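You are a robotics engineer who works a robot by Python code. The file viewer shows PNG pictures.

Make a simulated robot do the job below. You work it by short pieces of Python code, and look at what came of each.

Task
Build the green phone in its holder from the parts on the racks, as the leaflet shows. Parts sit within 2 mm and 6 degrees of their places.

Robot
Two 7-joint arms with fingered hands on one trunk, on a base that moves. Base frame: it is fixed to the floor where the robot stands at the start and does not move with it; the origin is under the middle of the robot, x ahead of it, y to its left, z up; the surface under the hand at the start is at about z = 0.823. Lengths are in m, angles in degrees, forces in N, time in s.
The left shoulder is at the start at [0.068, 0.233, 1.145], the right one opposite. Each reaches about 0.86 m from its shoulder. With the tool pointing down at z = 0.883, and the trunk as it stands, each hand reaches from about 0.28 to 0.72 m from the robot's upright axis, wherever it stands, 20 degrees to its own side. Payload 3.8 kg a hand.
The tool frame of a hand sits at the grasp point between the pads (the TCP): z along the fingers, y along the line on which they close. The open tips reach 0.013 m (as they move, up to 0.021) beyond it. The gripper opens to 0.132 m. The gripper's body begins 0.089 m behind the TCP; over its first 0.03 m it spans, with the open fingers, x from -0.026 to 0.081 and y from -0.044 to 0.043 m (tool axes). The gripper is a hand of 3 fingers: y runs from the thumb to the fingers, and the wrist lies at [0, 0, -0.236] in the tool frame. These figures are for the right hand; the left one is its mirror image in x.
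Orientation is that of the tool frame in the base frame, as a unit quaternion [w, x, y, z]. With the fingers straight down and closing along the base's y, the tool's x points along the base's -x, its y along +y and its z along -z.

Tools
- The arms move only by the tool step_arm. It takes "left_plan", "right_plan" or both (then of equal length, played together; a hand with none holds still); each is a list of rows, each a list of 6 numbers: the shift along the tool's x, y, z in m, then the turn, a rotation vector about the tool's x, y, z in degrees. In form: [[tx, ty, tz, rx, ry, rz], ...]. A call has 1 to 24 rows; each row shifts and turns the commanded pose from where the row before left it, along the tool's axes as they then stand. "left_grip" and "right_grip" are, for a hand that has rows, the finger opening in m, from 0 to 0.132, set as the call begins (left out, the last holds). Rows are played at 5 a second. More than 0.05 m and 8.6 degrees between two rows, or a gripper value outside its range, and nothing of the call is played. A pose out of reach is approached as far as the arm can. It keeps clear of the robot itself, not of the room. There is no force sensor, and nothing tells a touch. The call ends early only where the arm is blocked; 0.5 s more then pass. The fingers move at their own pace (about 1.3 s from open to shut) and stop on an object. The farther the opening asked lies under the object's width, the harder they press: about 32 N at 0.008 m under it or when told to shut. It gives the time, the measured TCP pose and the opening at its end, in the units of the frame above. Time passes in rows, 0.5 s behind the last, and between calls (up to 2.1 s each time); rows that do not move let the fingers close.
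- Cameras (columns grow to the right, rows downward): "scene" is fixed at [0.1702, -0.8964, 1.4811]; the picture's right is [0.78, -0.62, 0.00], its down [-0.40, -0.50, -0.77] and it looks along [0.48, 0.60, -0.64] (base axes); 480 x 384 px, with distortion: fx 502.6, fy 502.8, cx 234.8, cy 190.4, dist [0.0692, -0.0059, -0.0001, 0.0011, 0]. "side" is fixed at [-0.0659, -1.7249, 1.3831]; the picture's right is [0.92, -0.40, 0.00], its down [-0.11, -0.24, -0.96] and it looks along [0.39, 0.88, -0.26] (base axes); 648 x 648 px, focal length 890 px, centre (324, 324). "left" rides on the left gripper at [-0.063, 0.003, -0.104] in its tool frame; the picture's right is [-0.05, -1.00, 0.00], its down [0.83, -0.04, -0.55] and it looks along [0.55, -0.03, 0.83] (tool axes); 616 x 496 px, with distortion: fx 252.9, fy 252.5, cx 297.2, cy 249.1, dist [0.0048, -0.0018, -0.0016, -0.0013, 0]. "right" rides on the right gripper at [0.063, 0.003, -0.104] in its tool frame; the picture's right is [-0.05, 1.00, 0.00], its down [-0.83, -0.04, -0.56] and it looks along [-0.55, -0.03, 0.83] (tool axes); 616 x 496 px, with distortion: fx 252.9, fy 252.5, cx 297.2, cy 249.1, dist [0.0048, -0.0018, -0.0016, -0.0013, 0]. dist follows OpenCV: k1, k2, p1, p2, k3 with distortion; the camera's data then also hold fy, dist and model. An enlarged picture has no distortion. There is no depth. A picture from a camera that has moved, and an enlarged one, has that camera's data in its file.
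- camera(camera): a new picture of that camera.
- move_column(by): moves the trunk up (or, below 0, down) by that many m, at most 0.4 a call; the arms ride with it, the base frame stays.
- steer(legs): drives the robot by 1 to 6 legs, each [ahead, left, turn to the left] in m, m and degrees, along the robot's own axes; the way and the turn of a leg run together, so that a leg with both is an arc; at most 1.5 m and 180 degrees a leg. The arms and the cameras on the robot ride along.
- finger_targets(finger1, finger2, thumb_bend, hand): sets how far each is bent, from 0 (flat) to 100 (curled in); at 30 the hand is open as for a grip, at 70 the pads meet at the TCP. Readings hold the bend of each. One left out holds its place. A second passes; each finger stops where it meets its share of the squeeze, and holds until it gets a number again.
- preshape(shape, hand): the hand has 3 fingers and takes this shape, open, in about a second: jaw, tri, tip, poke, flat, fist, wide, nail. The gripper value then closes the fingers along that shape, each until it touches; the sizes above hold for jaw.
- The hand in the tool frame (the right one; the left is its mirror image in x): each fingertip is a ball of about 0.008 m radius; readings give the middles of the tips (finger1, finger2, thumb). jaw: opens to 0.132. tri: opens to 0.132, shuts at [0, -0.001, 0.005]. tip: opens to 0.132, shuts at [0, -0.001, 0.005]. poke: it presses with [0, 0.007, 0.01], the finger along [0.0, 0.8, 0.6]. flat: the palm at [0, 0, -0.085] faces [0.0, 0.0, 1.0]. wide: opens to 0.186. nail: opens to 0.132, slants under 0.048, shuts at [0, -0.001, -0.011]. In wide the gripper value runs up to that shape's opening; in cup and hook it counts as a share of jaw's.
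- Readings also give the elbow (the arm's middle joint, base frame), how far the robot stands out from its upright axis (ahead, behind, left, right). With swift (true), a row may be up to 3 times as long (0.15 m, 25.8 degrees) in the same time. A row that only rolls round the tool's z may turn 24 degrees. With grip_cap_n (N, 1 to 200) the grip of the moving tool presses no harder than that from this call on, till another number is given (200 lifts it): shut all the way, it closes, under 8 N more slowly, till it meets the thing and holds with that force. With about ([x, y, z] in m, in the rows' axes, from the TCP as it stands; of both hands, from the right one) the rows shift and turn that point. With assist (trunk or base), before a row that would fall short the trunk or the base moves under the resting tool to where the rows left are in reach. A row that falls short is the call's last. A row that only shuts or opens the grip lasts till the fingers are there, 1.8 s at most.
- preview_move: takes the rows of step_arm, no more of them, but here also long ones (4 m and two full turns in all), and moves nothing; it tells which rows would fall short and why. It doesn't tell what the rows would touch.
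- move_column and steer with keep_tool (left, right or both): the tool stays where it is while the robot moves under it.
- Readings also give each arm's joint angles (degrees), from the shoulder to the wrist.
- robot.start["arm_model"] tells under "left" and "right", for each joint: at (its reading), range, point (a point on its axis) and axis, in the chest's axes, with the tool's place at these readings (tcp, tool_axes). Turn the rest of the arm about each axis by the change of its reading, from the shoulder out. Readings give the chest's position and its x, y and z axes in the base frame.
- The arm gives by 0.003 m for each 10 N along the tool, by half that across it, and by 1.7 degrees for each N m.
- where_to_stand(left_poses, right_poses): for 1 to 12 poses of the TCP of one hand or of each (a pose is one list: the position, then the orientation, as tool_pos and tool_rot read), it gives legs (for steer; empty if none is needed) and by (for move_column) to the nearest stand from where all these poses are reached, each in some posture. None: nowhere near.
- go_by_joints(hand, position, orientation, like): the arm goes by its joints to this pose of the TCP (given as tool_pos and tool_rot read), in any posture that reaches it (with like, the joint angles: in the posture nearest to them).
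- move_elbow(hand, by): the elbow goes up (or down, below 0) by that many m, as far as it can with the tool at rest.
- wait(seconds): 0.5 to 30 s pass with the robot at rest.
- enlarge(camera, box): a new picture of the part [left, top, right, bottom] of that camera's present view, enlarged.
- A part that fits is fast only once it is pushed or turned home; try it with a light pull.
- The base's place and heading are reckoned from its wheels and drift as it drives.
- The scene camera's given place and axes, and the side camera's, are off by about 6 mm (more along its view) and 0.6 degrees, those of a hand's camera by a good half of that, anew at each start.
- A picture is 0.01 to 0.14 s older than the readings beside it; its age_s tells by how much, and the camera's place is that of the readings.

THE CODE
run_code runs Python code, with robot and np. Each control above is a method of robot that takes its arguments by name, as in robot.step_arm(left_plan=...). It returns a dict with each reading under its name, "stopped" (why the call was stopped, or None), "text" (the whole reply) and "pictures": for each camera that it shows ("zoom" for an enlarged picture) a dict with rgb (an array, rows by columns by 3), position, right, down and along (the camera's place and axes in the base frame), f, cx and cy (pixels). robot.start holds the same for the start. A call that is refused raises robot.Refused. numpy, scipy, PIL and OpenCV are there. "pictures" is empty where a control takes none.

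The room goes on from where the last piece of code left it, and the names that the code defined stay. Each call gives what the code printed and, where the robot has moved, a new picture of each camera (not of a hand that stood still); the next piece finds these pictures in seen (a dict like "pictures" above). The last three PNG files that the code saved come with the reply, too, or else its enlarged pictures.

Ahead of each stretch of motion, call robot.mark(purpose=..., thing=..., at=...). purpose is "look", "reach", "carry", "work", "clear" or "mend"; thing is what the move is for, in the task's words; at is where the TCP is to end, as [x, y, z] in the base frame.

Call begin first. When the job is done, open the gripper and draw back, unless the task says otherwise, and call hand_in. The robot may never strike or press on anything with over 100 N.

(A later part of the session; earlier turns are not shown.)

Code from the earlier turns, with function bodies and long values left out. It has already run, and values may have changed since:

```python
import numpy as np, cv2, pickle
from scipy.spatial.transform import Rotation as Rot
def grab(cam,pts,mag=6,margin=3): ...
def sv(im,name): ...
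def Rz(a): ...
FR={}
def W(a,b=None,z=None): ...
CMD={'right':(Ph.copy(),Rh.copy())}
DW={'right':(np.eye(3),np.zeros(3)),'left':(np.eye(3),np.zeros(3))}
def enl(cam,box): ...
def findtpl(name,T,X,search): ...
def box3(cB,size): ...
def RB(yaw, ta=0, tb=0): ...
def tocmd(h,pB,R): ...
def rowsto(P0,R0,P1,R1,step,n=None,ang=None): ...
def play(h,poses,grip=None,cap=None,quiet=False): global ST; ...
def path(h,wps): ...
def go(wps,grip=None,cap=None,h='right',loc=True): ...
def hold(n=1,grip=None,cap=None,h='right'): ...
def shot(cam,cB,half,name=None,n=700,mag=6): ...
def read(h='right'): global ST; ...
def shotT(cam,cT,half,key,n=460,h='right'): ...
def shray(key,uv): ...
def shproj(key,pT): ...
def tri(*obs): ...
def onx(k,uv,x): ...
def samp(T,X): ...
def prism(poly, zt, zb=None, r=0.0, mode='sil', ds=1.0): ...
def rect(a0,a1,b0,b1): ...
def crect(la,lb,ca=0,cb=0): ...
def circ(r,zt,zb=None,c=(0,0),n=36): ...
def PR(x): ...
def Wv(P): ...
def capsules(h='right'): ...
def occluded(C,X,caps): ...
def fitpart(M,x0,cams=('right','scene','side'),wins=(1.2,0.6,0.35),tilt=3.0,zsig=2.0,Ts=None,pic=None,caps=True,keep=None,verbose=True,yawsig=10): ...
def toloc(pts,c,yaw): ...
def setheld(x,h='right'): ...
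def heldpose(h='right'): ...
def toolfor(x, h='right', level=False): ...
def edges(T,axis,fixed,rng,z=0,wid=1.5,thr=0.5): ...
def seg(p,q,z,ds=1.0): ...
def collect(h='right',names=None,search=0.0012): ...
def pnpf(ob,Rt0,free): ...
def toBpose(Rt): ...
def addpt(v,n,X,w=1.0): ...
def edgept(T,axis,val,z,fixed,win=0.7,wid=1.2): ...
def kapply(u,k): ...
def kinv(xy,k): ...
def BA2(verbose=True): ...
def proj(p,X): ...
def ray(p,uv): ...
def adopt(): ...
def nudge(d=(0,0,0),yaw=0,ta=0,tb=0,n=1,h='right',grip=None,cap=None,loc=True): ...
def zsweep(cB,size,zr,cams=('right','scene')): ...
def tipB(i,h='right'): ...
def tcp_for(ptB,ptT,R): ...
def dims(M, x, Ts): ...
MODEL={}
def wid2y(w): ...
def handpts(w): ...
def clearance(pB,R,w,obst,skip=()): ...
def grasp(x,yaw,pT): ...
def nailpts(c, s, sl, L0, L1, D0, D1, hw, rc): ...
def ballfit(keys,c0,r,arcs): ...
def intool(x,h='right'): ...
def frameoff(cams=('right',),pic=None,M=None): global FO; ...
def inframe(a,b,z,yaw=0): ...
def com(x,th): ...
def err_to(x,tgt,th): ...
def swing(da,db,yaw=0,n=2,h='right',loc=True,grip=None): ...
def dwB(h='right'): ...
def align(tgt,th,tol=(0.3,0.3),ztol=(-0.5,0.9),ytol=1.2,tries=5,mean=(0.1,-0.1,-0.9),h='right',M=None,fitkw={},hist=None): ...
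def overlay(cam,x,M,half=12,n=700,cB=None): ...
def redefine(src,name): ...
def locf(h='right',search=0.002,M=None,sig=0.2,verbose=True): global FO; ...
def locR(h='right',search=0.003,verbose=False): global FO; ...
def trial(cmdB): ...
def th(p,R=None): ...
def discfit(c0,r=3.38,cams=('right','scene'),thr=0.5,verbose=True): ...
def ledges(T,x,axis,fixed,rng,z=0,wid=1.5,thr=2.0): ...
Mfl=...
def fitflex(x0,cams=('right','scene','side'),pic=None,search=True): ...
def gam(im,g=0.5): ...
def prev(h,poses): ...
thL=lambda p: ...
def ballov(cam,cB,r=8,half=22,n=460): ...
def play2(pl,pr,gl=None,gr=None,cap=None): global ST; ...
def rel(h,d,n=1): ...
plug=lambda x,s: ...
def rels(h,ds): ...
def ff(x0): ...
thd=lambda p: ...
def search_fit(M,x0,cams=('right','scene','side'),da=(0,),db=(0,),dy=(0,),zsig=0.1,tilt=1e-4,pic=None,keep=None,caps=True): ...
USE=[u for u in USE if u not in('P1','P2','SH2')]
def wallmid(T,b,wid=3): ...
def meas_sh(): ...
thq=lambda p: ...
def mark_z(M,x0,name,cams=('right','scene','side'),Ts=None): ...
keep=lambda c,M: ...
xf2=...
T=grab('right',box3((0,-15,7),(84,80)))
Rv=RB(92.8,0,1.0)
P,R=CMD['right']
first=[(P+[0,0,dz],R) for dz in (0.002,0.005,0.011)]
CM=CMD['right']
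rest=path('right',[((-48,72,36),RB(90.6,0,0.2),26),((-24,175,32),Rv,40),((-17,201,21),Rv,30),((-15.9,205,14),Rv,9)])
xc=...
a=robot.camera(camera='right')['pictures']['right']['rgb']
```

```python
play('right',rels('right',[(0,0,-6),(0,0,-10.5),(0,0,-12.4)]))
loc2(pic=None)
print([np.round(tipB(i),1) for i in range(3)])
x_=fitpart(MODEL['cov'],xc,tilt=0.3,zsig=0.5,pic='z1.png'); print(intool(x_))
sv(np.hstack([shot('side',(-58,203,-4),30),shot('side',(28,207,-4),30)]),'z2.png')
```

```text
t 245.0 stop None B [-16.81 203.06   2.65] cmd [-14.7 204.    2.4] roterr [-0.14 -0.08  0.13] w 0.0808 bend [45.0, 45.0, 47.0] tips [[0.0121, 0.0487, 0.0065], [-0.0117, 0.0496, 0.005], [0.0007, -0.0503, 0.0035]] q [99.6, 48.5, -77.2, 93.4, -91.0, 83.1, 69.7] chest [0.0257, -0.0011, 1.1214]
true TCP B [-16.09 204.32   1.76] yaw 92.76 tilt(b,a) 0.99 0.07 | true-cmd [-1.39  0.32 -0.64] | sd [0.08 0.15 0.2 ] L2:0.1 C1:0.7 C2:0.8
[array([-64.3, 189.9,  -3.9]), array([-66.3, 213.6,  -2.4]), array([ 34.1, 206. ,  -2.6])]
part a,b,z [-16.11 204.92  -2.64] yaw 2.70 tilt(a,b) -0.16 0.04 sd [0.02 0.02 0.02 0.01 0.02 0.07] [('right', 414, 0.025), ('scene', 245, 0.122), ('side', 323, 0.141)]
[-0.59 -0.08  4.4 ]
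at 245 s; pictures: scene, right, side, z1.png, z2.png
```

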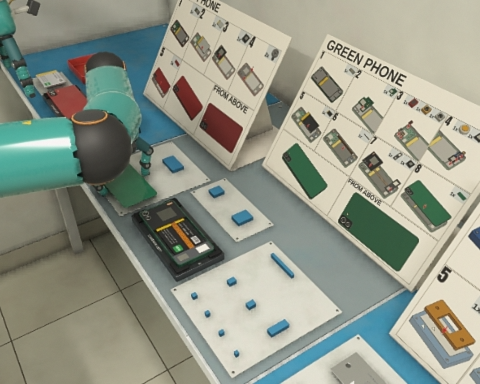

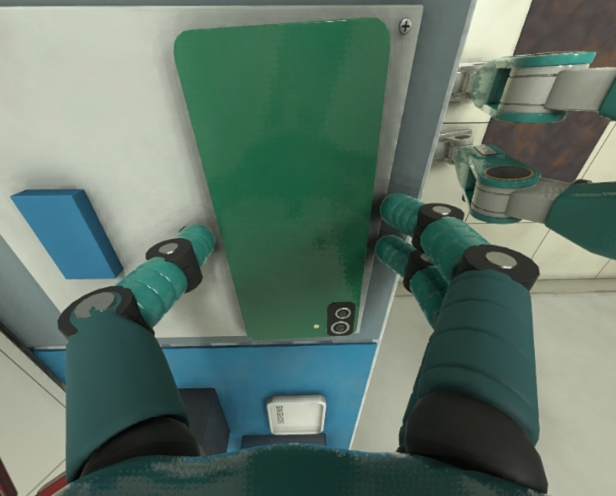

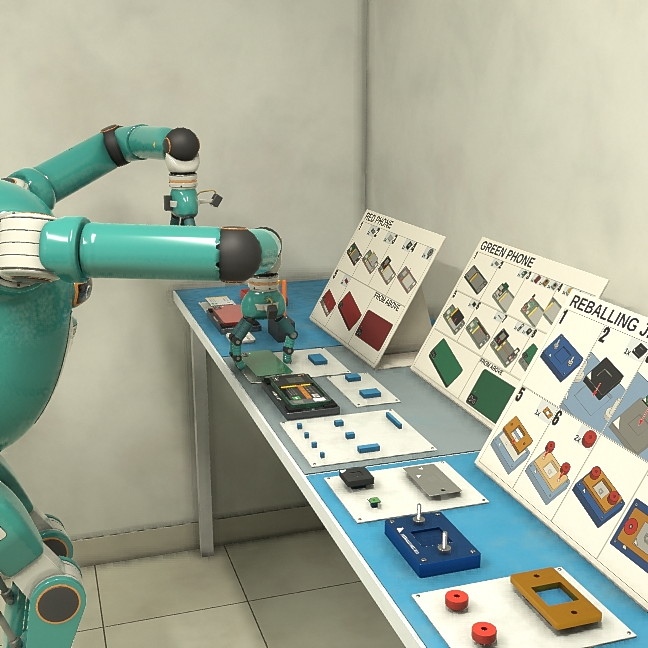

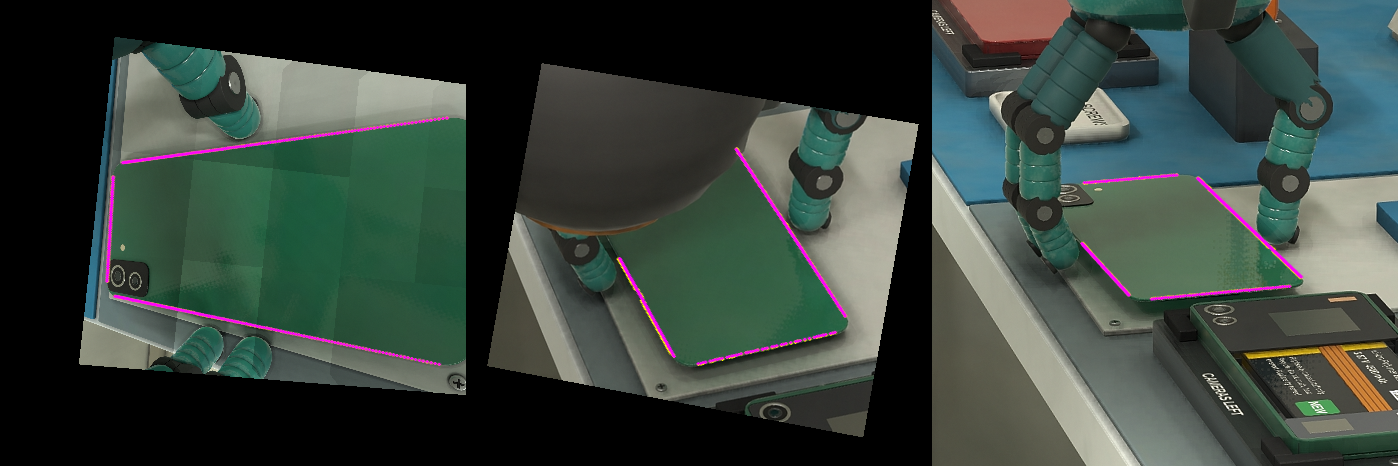

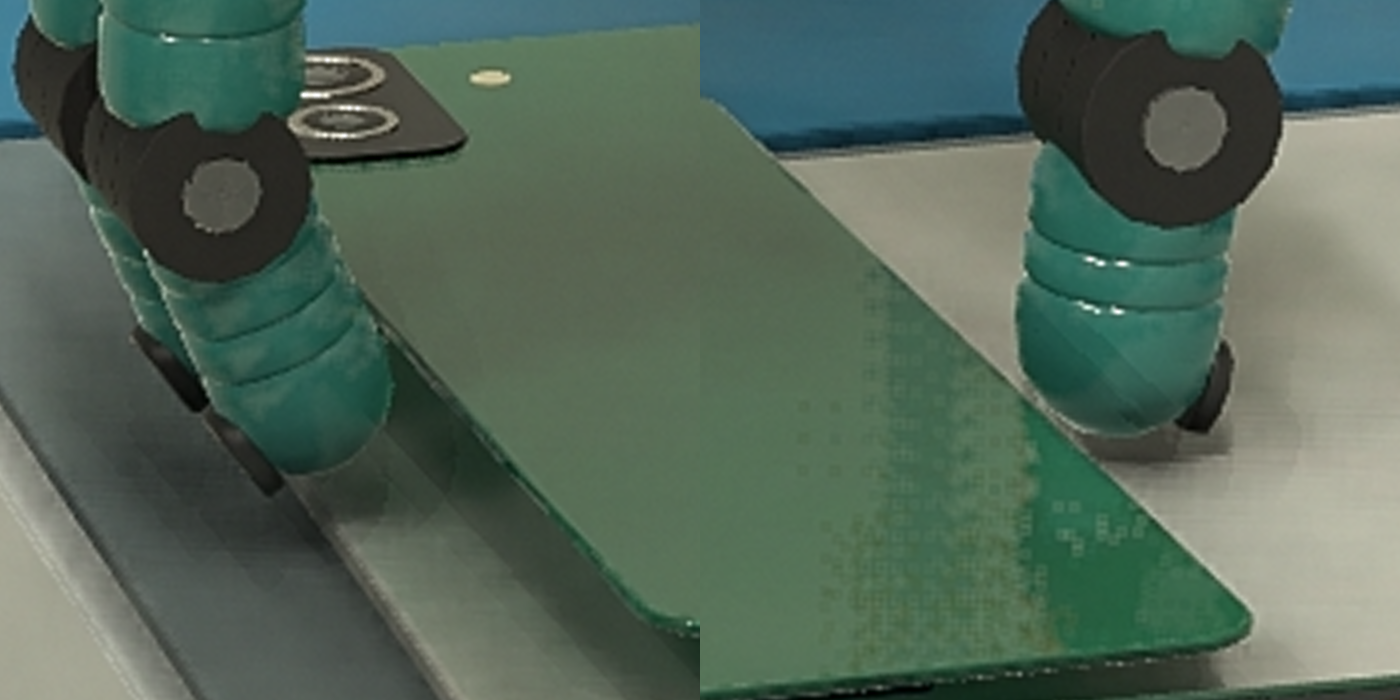

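```python
play('right',rels('right',[(0,0,-1.3)]))
loc2(pic=None)
print([np.round(tipB(i),1) for i in range(3)])
USE[:]=[u for u in USE if u not in('C1','C2')]
hold(1,grip=0,cap=5)
print([np.round(tipB(i),1) for i in range(3)])
x_=fitpart(MODEL['cov'],xc,tilt=2,zsig=1.5,pic='z1.png',wins=(2.0,1.0,0.5)); print(intool(x_))
sv(np.hstack([shot('side',(-58,203,-4),30),shot('side',(28,207,-4),30)]),'z2.png')
```

```text
t 245.5 stop None B [-16.76 205.48   0.85] cmd [-14.7 204.    1.1] roterr [-0.06 -0.17  0.13] w 0.0808 bend [45.0, 45.0, 47.0] tips [[0.0121, 0.0487, 0.0065], [-0.0117, 0.0496, 0.005], [0.0007, -0.0503, 0.0035]] q [99.5, 48.3, -77.2, 93.1, -91.2, 83.0, 69.6] chest [0.0257, -0.0011, 1.1214]
true TCP B [-1.5380e+01  2.0541e+02 -1.8000e-01] yaw 92.78 tilt(b,a) 0.99 0.05 | true-cmd [-0.68  1.41 -1.28] | sd [0.08 0.15 0.19] L2:0.0 C1:0.2 C2:0.2
[array([-63.5, 191. ,  -5.9]), array([-65.6, 214.7,  -4.3]), array([ 34.8, 207.2,  -4.6])]
t 246.6 stop None B [-16.64 205.29   1.35] cmd [-14.7 204.    1.1] roterr [ 0.1  -0.17  0.05] w 0.0731 bend [49.0, 49.0, 48.0] tips [[0.0125, 0.0431, 0.0064], [-0.0122, 0.0427, 0.0049], [-0.0004, -0.0455, 0.0038]] q [99.5, 48.4, -77.2, 93.3, -91.3, 82.9, 69.8] chest [0.0256, -0.0011, 1.1214]
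[array([-57.9, 190.8,  -5.9]), array([-58.7, 215.5,  -4.3]), array([ 30. , 208. ,  -4.8])]
part a,b,z [-14.76 205.1   -3.23] yaw 2.71 tilt(a,b) -0.08 -0.74 sd [0.02 0.03 0.03 0.02 0.03 0.08] [('right', 372, 0.05), ('scene', 227, 0.307), ('side', 282, 0.127)]
[ 0.35 -0.66  3.03]
at 247 s; pictures: scene, right, side, z1.png, z2.png
```

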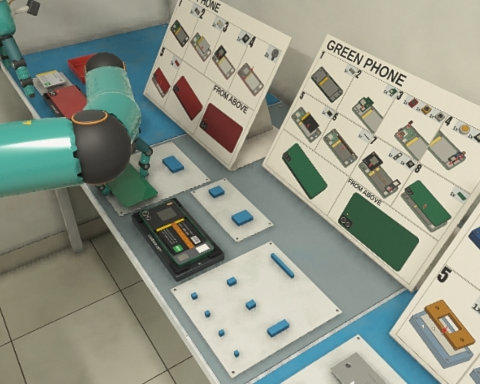

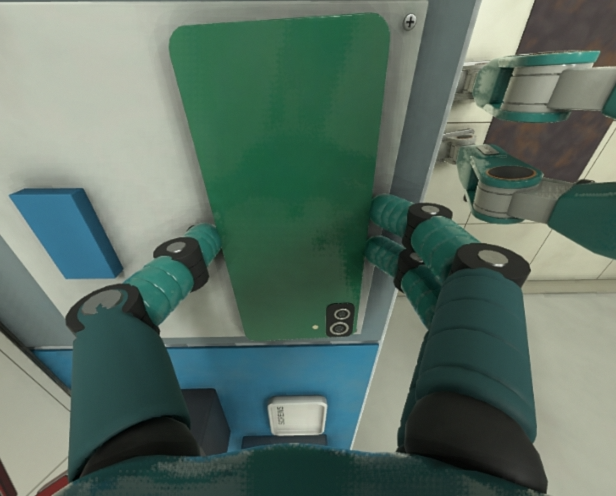

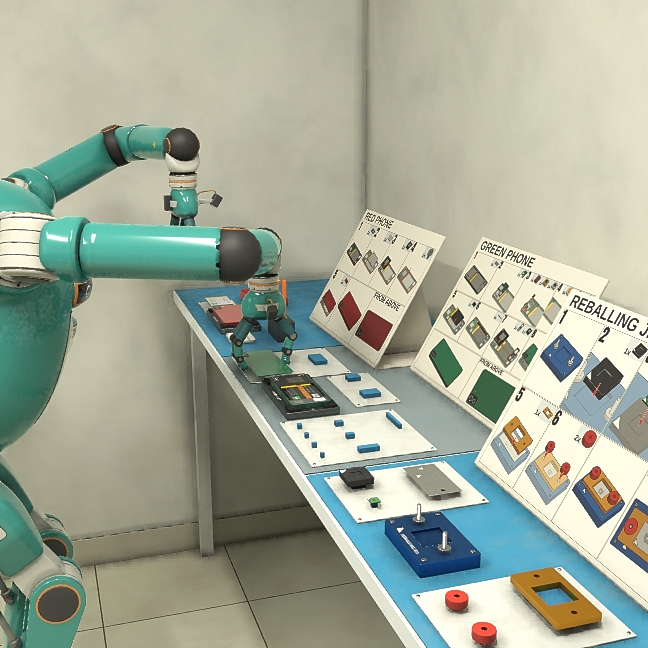

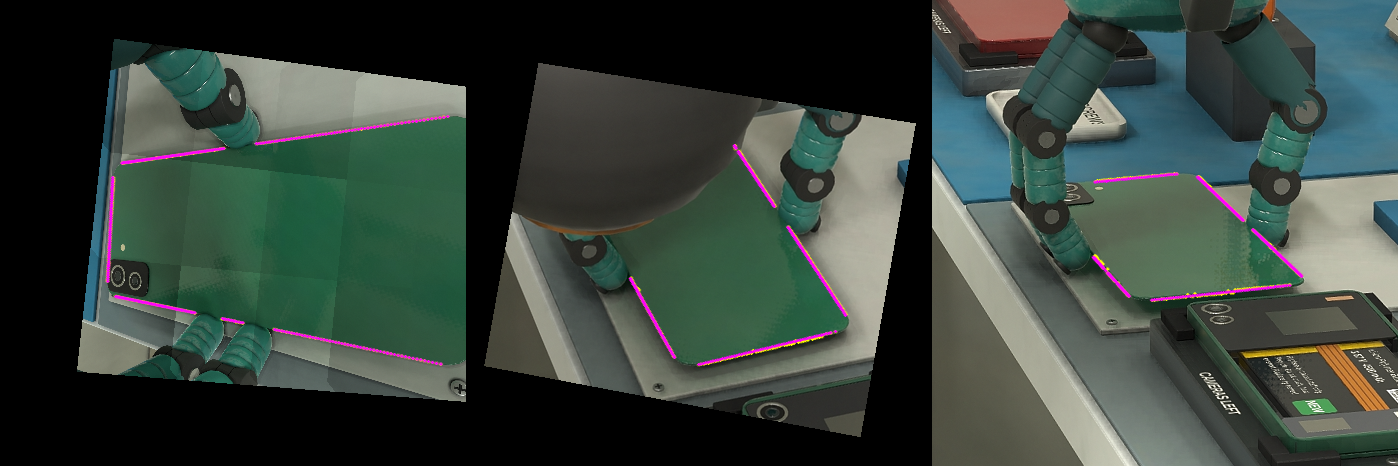

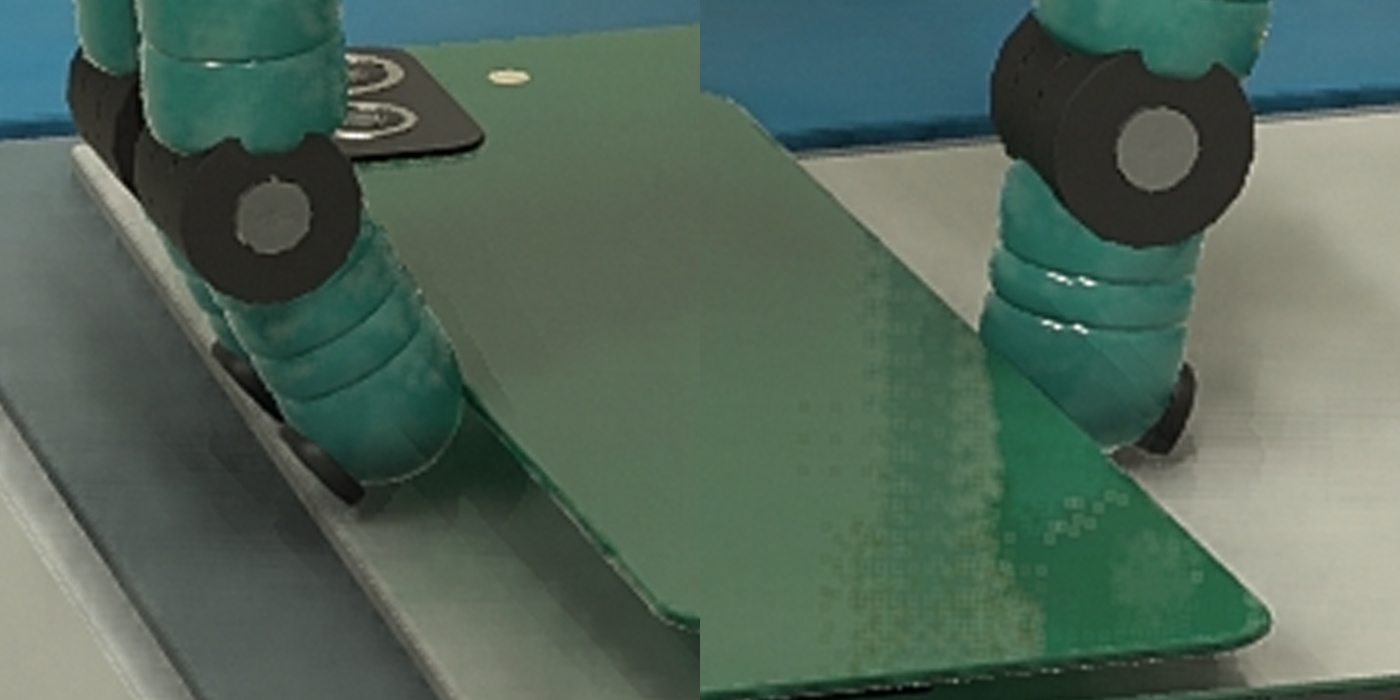

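```python
robot.mark(purpose='carry',thing='green back cover',at=[float(v) for v in W((0.15,1.9,14))])
play('right',rels('right',[(0,0,2),(0,0,5),(0,0,9)]))
loc2()
x_=fitpart(MODEL['cov'],[-14.8,205.1,5.8,2.7,0,-0.7],tilt=4,zsig=2,pic='z1.png',wins=(2.5,1.2,0.5)); print(intool(x_))
sv(np.hstack([shot('side',(-16,205,4),90),shot('scene',(-16,205,4),90)]),'z2.png')
```

```text
t 247.6 stop None B [-16.65 203.48   9.65] cmd [-14.7 204.   10.1] roterr [ 0.02 -0.09  0.05] w 0.072 bend [49.0, 49.0, 48.0] tips [[0.0125, 0.0431, 0.0064], [-0.0125, 0.043, 0.0062], [-0.0002, -0.0445, 0.0049]] q [100.1, 48.7, -76.8, 93.6, -90.6, 83.7, 69.8] chest [0.0256, -0.0011, 1.1214]
true TCP B [-15.82 204.9    8.61] yaw 92.78 tilt(b,a) 1.00 0.02 | true-cmd [-1.12  0.9  -1.49] | sd [0.58 0.27 1.42] L2:0.0
part a,b,z [-15.47 204.51   4.99] yaw 2.69 tilt(a,b) 0.01 0.55 sd [0.03 0.04 0.03 0.02 0.03 0.09] [('right', 358, 0.064), ('scene', 219, 0.166), ('side', 276, 0.249)]
[ 0.41 -0.39  3.62]
at 248 s; pictures: scene, right, side, z1.png, z2.png
```

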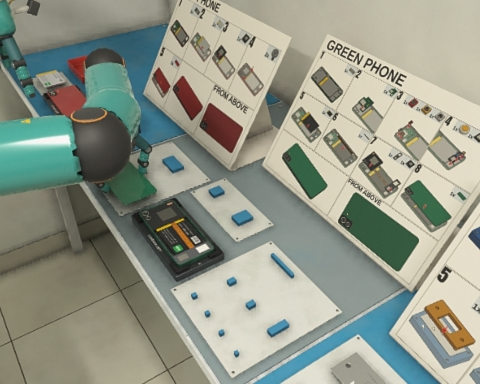

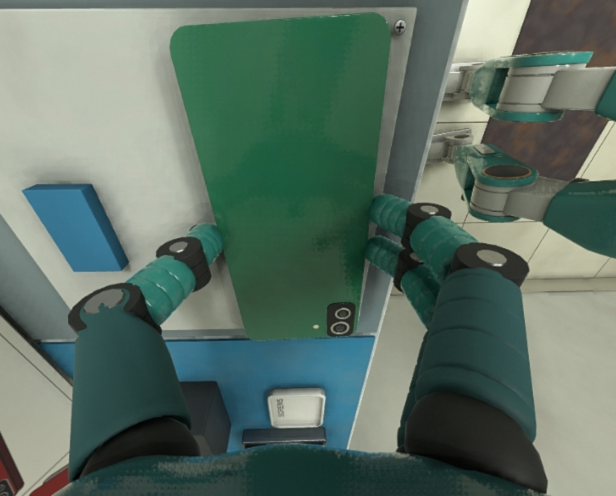

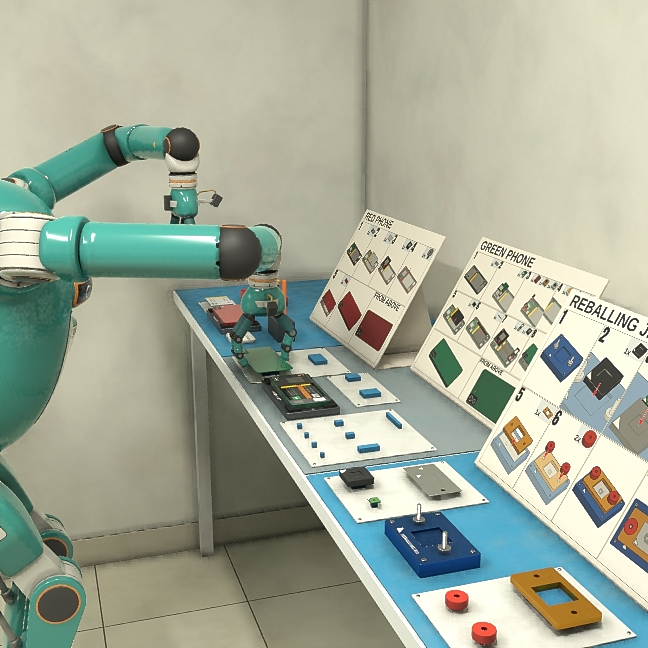

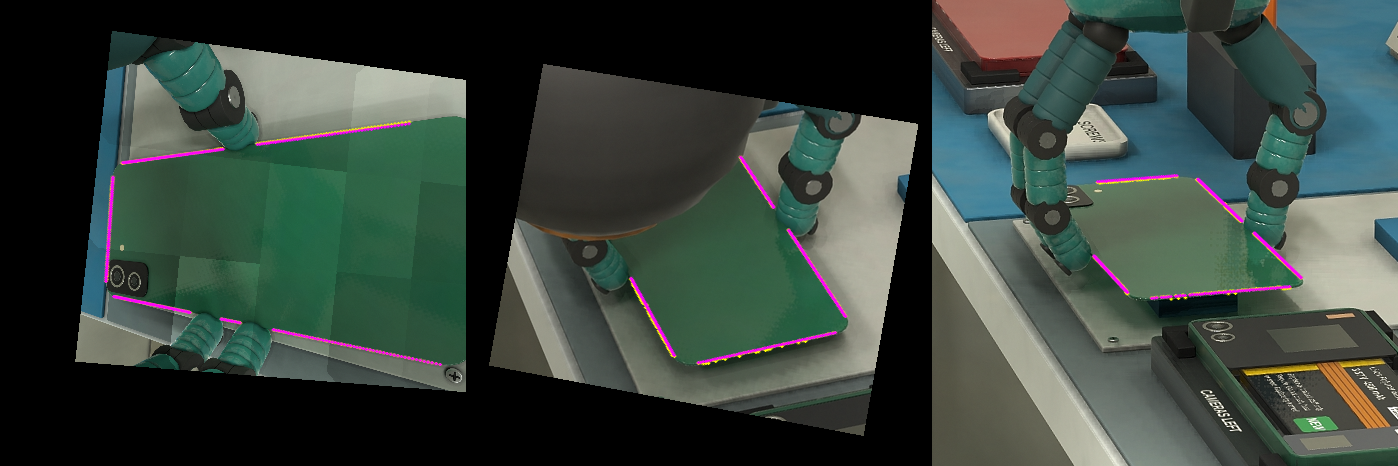

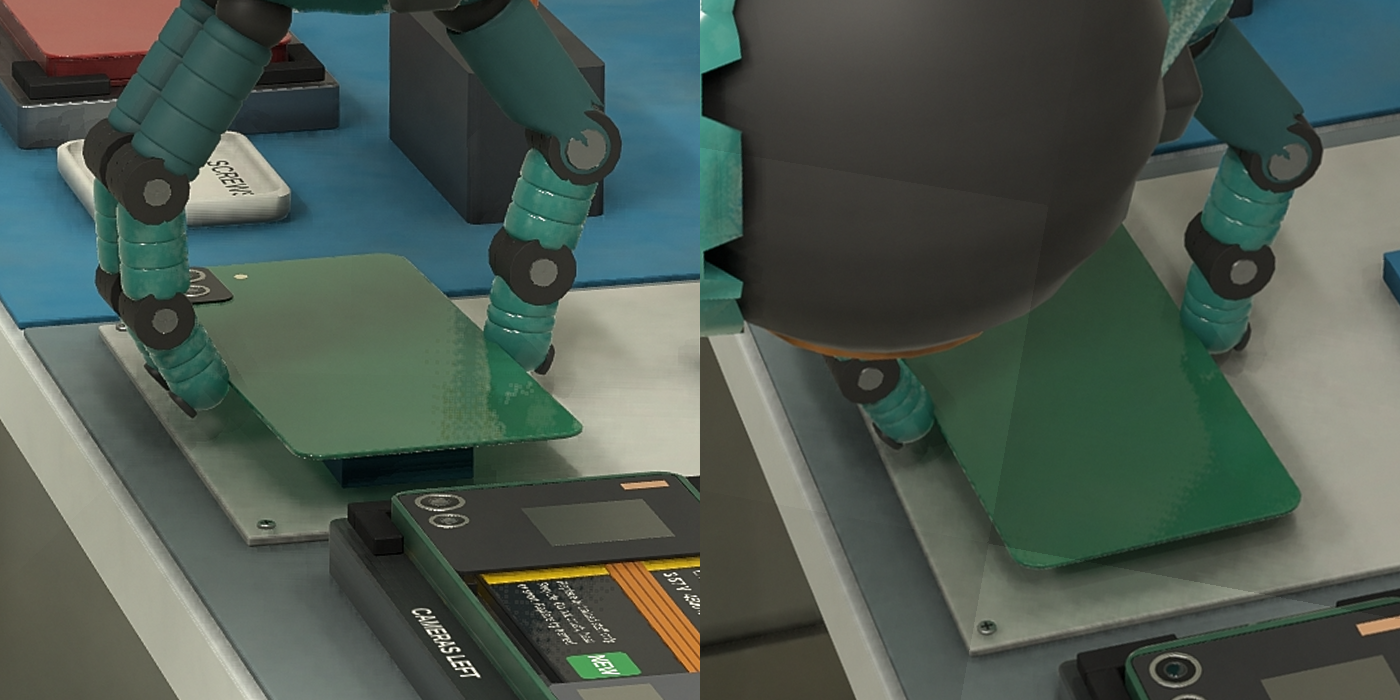

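```python
xh=fitpart(MODEL['cov'],x_,cams=('right',),tilt=2,zsig=1,wins=(1.0,0.5,0.3)); print(intool(xh))
setheld(xh)
XT=[0.15,1.9,8.2,0.13,0,0]
pT,RT=toolfor([0.15,1.9,20,0.13,0,0],level=True)
print(pT, np.round(Rot.from_matrix(RT@RB(90).T).as_rotvec(degrees=True),2))
```

```text
part a,b,z [-15.42 204.62   5.45] yaw 2.82 tilt(a,b) -0.27 0.28 sd [0.03 0.03 0.03 0.02 0.04 0.12] [('right', 369, 0.045)]
[ 0.31 -0.45  3.15]
in hand [ 0.31 -0.45  3.15]
[-0.25940447  2.19206116 23.15960775] [0.39 0.67 0.09]
at 248 s; pictures: 6488_zoom.png, 6489_zoom.png, 6490_zoom.png
```

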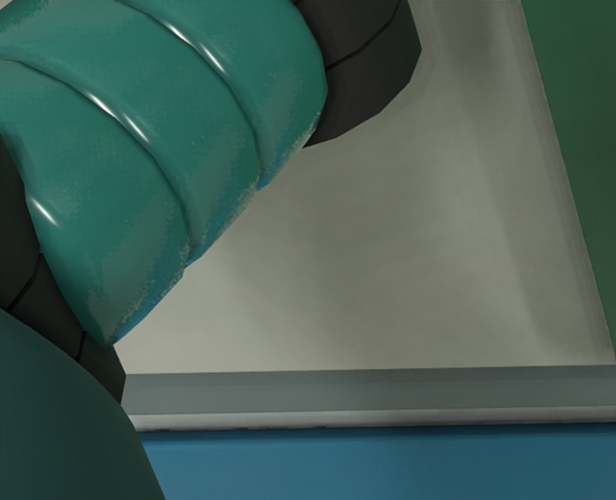

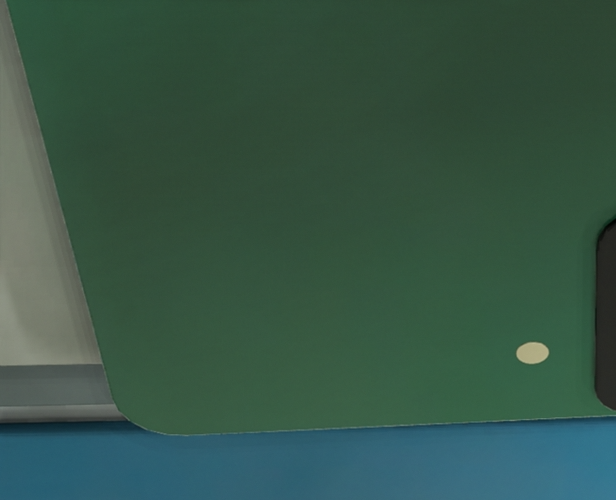

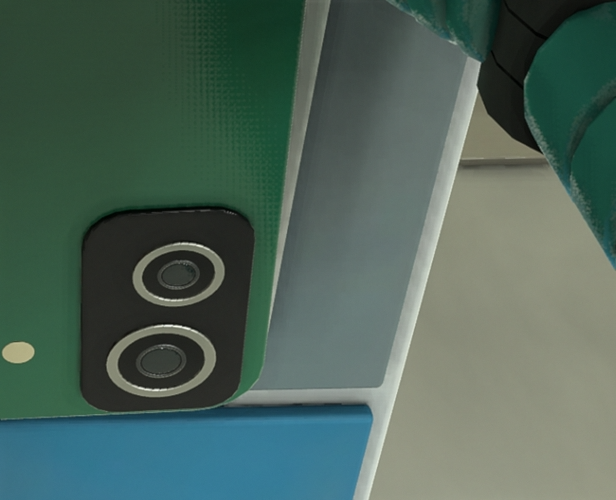

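```python
go([((-15.3,202,19),RB(92.6,0,0.9),6),((-13.5,185,27),RB(92.3,0,0.9),10),((-2.0,30,28),RB(90.4,0,0.8),18),((-0.3,6,25),RT,9),(pT,RT,5)],loc=False)
loc2(pic='z3.png')
x_=fitpart(MODEL['cov'],heldpose(),tilt=2,zsig=1.5,pic='z1.png',wins=(1.5,0.8,0.4)); print(intool(x_))
sv(np.hstack([shot('side',(0,2,10),95),shot('scene',(0,2,10),95)]),'z2.png')
```

```text
t 251.3 stop None B [-1.12  1.91 23.35] cmd [ 0.86  1.29 24.65] roterr [ 0.21  0.17 -0.11] w 0.072 bend [49.0, 49.0, 48.0] tips [[0.0125, 0.0431, 0.0064], [-0.0125, 0.043, 0.0062], [-0.0002, -0.0445, 0.0049]] q [92.0, 76.8, -74.2, 100.2, -86.7, 80.6, 50.0] chest [0.0251, -0.0003, 1.1231]
true TCP B [-0.59  1.48 23.15] yaw 90.33 tilt(b,a) 0.53 0.18 | true-cmd [-1.45  0.19 -1.5 ] | sd [0.05 0.05 0.09] B1:1.6 B2:0.8 L1:1.2 L2:1.3 L4:1.2 H1:0.6
part a,b,z [-0.26  0.97 19.7 ] yaw 0.28 tilt(a,b) 0.06 -0.53 sd [0.03 0.03 0.03 0.02 0.02 0.08] [('right', 368, 0.098), ('scene', 268, 0.193), ('side', 282, 0.274)]
[ 0.52 -0.36  3.45]
at 251 s; pictures: scene, right, side, z3.png, z1.png, z2.png
```

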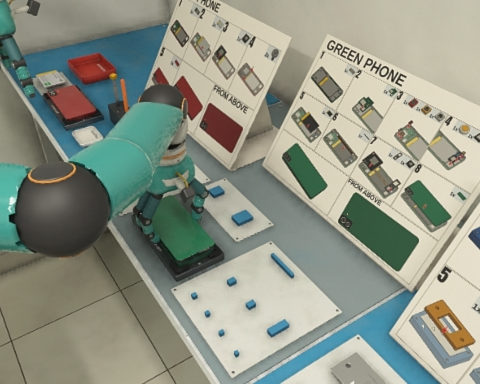

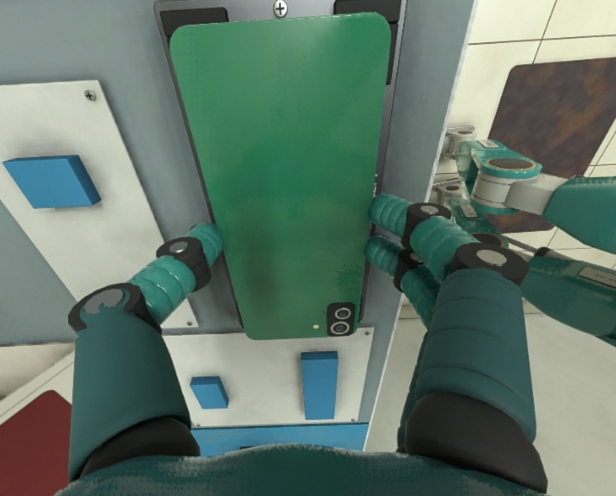

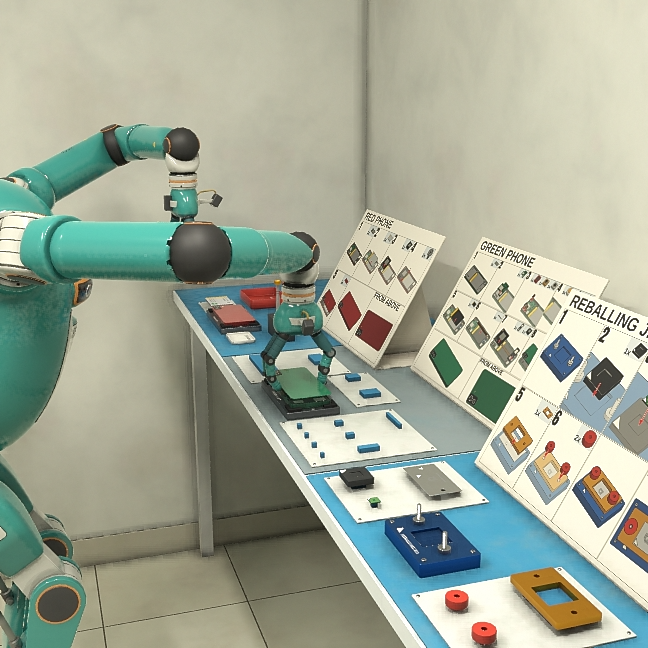

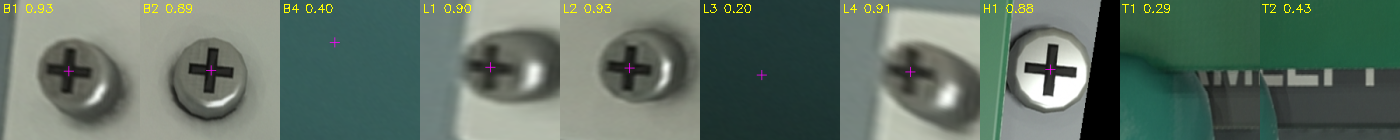

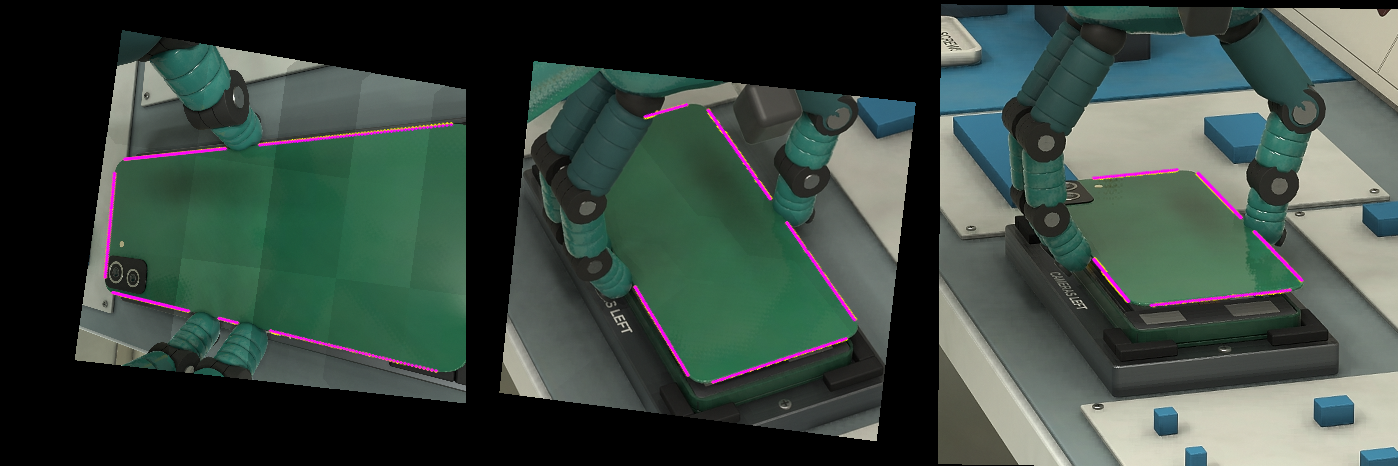

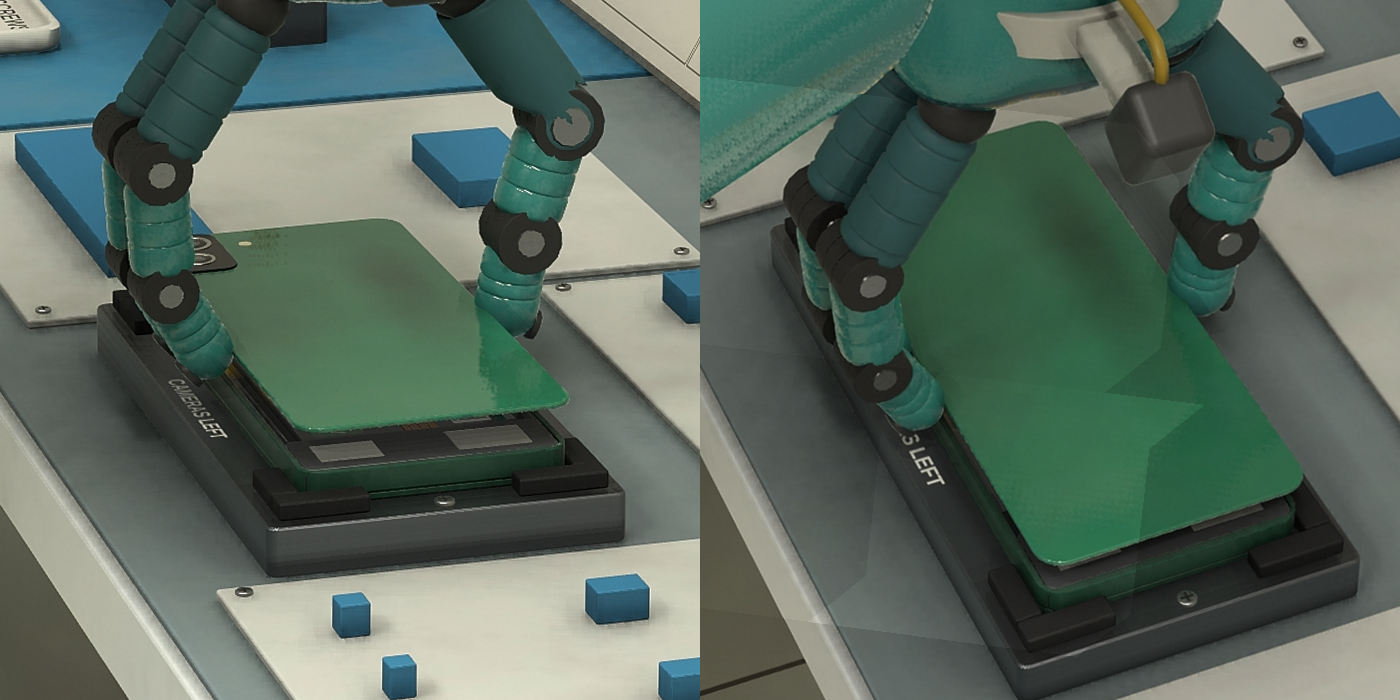

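```python
nudge((0.4,0.8,-6.5),yaw=-0.15,tb=0.35,n=2,loc=False)
loc2()
for cams in (('right',),('scene','side')):
    xx=fitpart(MODEL['cov'],heldpose(),cams=cams,tilt=1,zsig=1,wins=(1.2,0.6,0.35))
x_=fitpart(MODEL['cov'],heldpose(),tilt=2,zsig=1.5,pic='z1.png',wins=(1.2,0.6,0.35)); print(intool(x_))
print([np.round(tipB(i),1) for i in range(3)])
sv(np.hstack([shot('side',(0,-60,8),48),shot('scene',(0,-60,8),48)]),'z2.png')
sv(np.hstack([shot('side',(-42,0,6),28),shot('scene',(-42,0,6),28)]),'z3.png')
```

```text
t 252.0 stop None B [-1.54  3.07 16.15] cmd [ 1.26  2.09 18.15] roterr [ 0.05 -0.29  0.22] w 0.072 bend [49.0, 49.0, 48.0] tips [[0.0125, 0.0431, 0.0064], [-0.0125, 0.043, 0.0062], [-0.0002, -0.0445, 0.0049]] q [91.4, 76.1, -74.3, 99.5, -86.8, 80.1, 50.4] chest [0.0252, -0.0003, 1.1231]
true TCP B [-0.51  3.44 15.76] yaw 89.76 tilt(b,a) 1.04 0.42 | true-cmd [-1.78  1.36 -2.39] | sd [0.1  0.07 0.1 ] B1:1.3 B2:1.1 L1:0.9 L2:1.4 L4:1.6
part a,b,z [-0.15  3.01 12.72] yaw -0.18 tilt(a,b) -0.01 0.22 sd [0.03 0.04 0.03 0.02 0.03 0.12] [('right', 367, 0.046)]
part a,b,z [ 0.02  3.24 11.86] yaw -0.27 tilt(a,b) 0.22 -0.49 sd [0.06 0.15 0.1  0.05 0.04 0.11] [('scene', 264, 0.12), ('side', 283, 0.122)]
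part a,b,z [-0.22  2.84 12.48] yaw -0.23 tilt(a,b) 0.24 -0.09 sd [0.03 0.04 0.03 0.03 0.03 0.09] [('right', 366, 0.101), ('scene', 264, 0.156), ('side', 282, 0.309)]
[ 0.63 -0.36  3.27]
[array([-43.8,  -8.8,  10.1]), array([-43.6,  16.2,  10.4]), array([43.9,  3.5, 10.1])]
at 252 s; pictures: scene, right, side, z1.png, z2.png, z3.png
```

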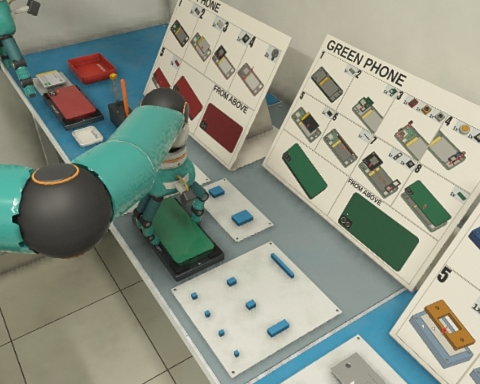

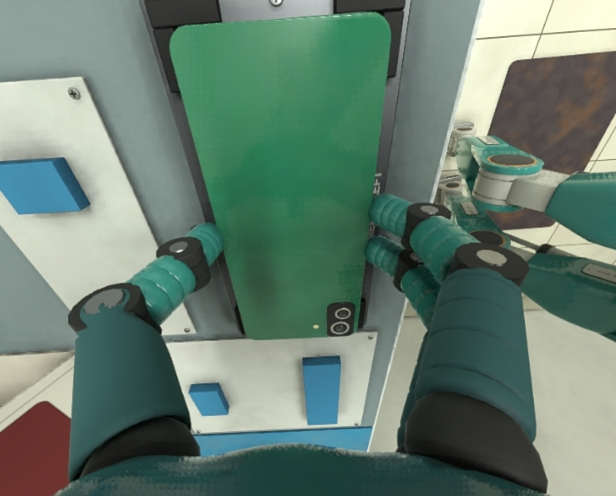

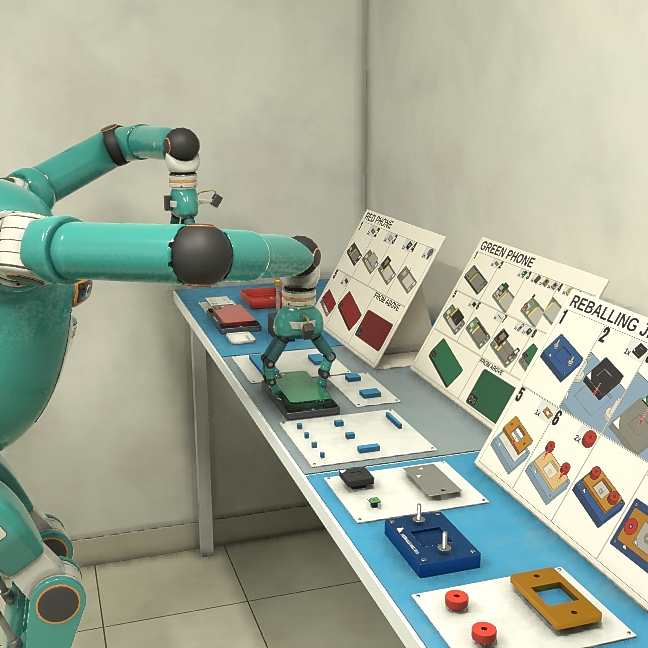

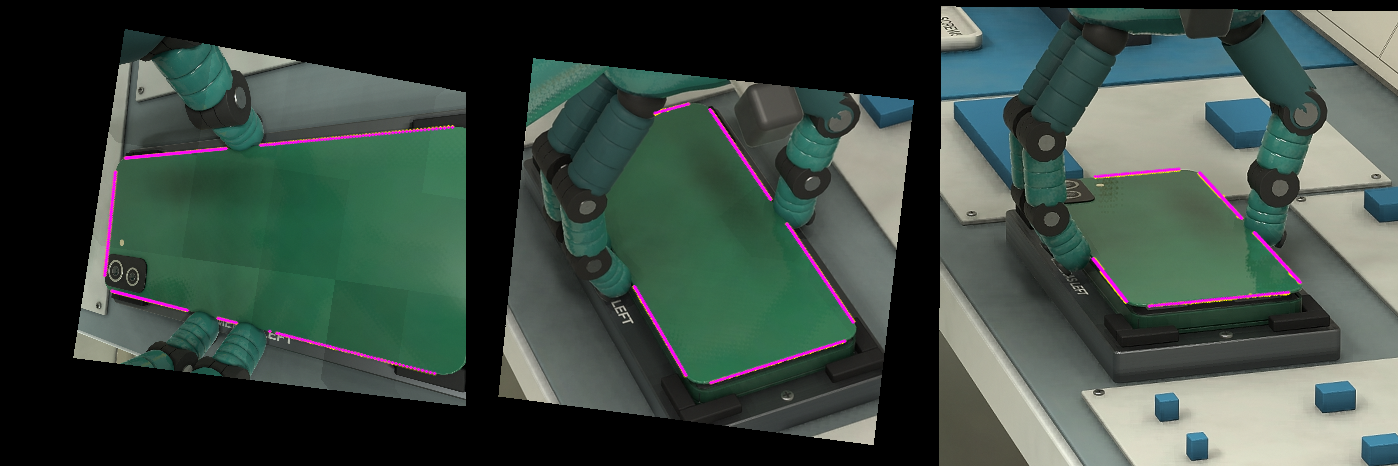

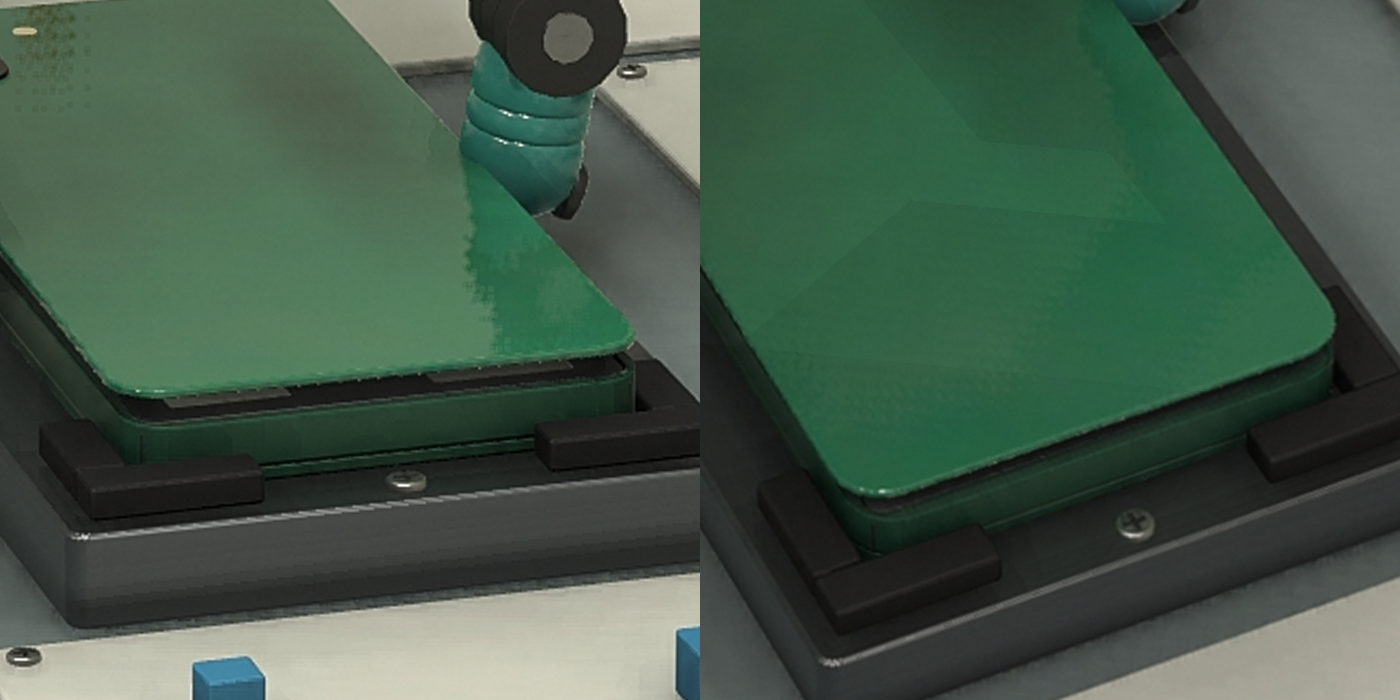

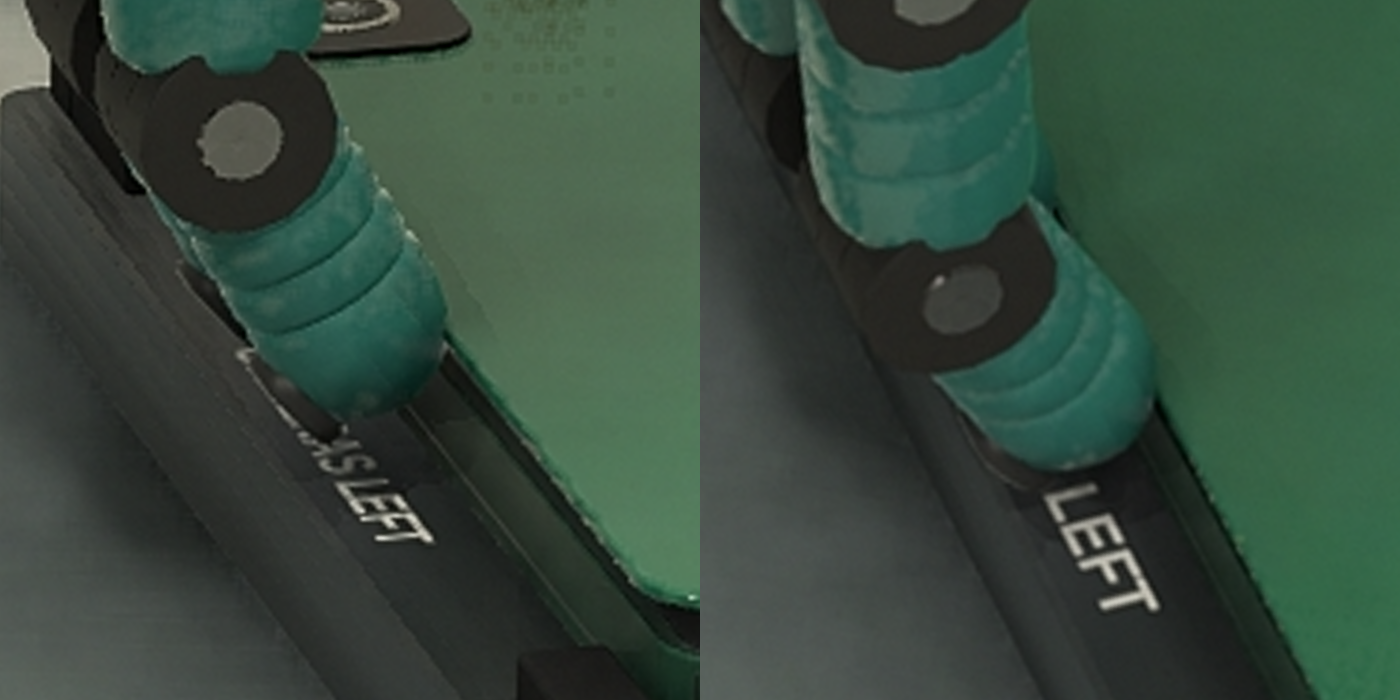

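```python
nudge((0.3,-1.0,-1.9),yaw=0.25,n=1,loc=False)
loc2()
for cams in (('right',),('scene','side')):
    xx=fitpart(MODEL['cov'],heldpose(),cams=cams,tilt=1,zsig=1,wins=(1.2,0.6,0.35))
x_=fitpart(MODEL['cov'],heldpose(),tilt=2,zsig=1.5,wins=(1.2,0.6,0.35)); print(intool(x_))
print([np.round(tipB(i),1) for i in range(3)])
sv(np.hstack([shot('side',(0,-60,8),48),shot('scene',(0,-60,8),48)]),'z2.png')
sv(np.hstack([shot('side',(-42,0,6),28),shot('scene',(-42,0,6),28)]),'z3.png')
```

```text
t 252.6 stop None B [-0.79  2.65 14.15] cmd [ 1.56  1.09 16.25] roterr [ 0.14 -0.22  0.14] w 0.072 bend [49.0, 49.0, 48.0] tips [[0.0125, 0.0431, 0.0064], [-0.0125, 0.043, 0.0062], [-0.0002, -0.0445, 0.0049]] q [91.2, 76.2, -74.4, 99.4, -86.9, 80.0, 49.6] chest [0.0251, -0.0003, 1.1231]
true TCP B [-0.3   2.07 14.64] yaw 90.31 tilt(b,a) 1.04 0.42 | true-cmd [-1.86  0.98 -1.61] | sd [0.1  0.07 0.12] B1:1.5 B2:0.7 L1:0.3 L2:1.2
part a,b,z [ 0.07  1.73 11.57] yaw 0.35 tilt(a,b) -0.03 0.16 sd [0.03 0.03 0.03 0.02 0.03 0.12] [('right', 369, 0.042)]
part a,b,z [ 0.16  1.83 10.77] yaw 0.26 tilt(a,b) 0.25 -0.41 sd [0.06 0.15 0.1  0.05 0.04 0.1 ] [('scene', 262, 0.092), ('side', 282, 0.116)]
part a,b,z [-0.03  1.59 11.21] yaw 0.27 tilt(a,b) 0.30 -0.16 sd [0.03 0.03 0.03 0.03 0.03 0.09] [('right', 368, 0.098), ('scene', 262, 0.115), ('side', 282, 0.23)]
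[ 0.51 -0.33  3.42]
[array([-43.4, -10.6,   8.9]), array([-43.5,  14.4,   9.3]), array([44.1,  2.6,  8.9])]
at 253 s; pictures: scene, side, z2.png, z3.png
```

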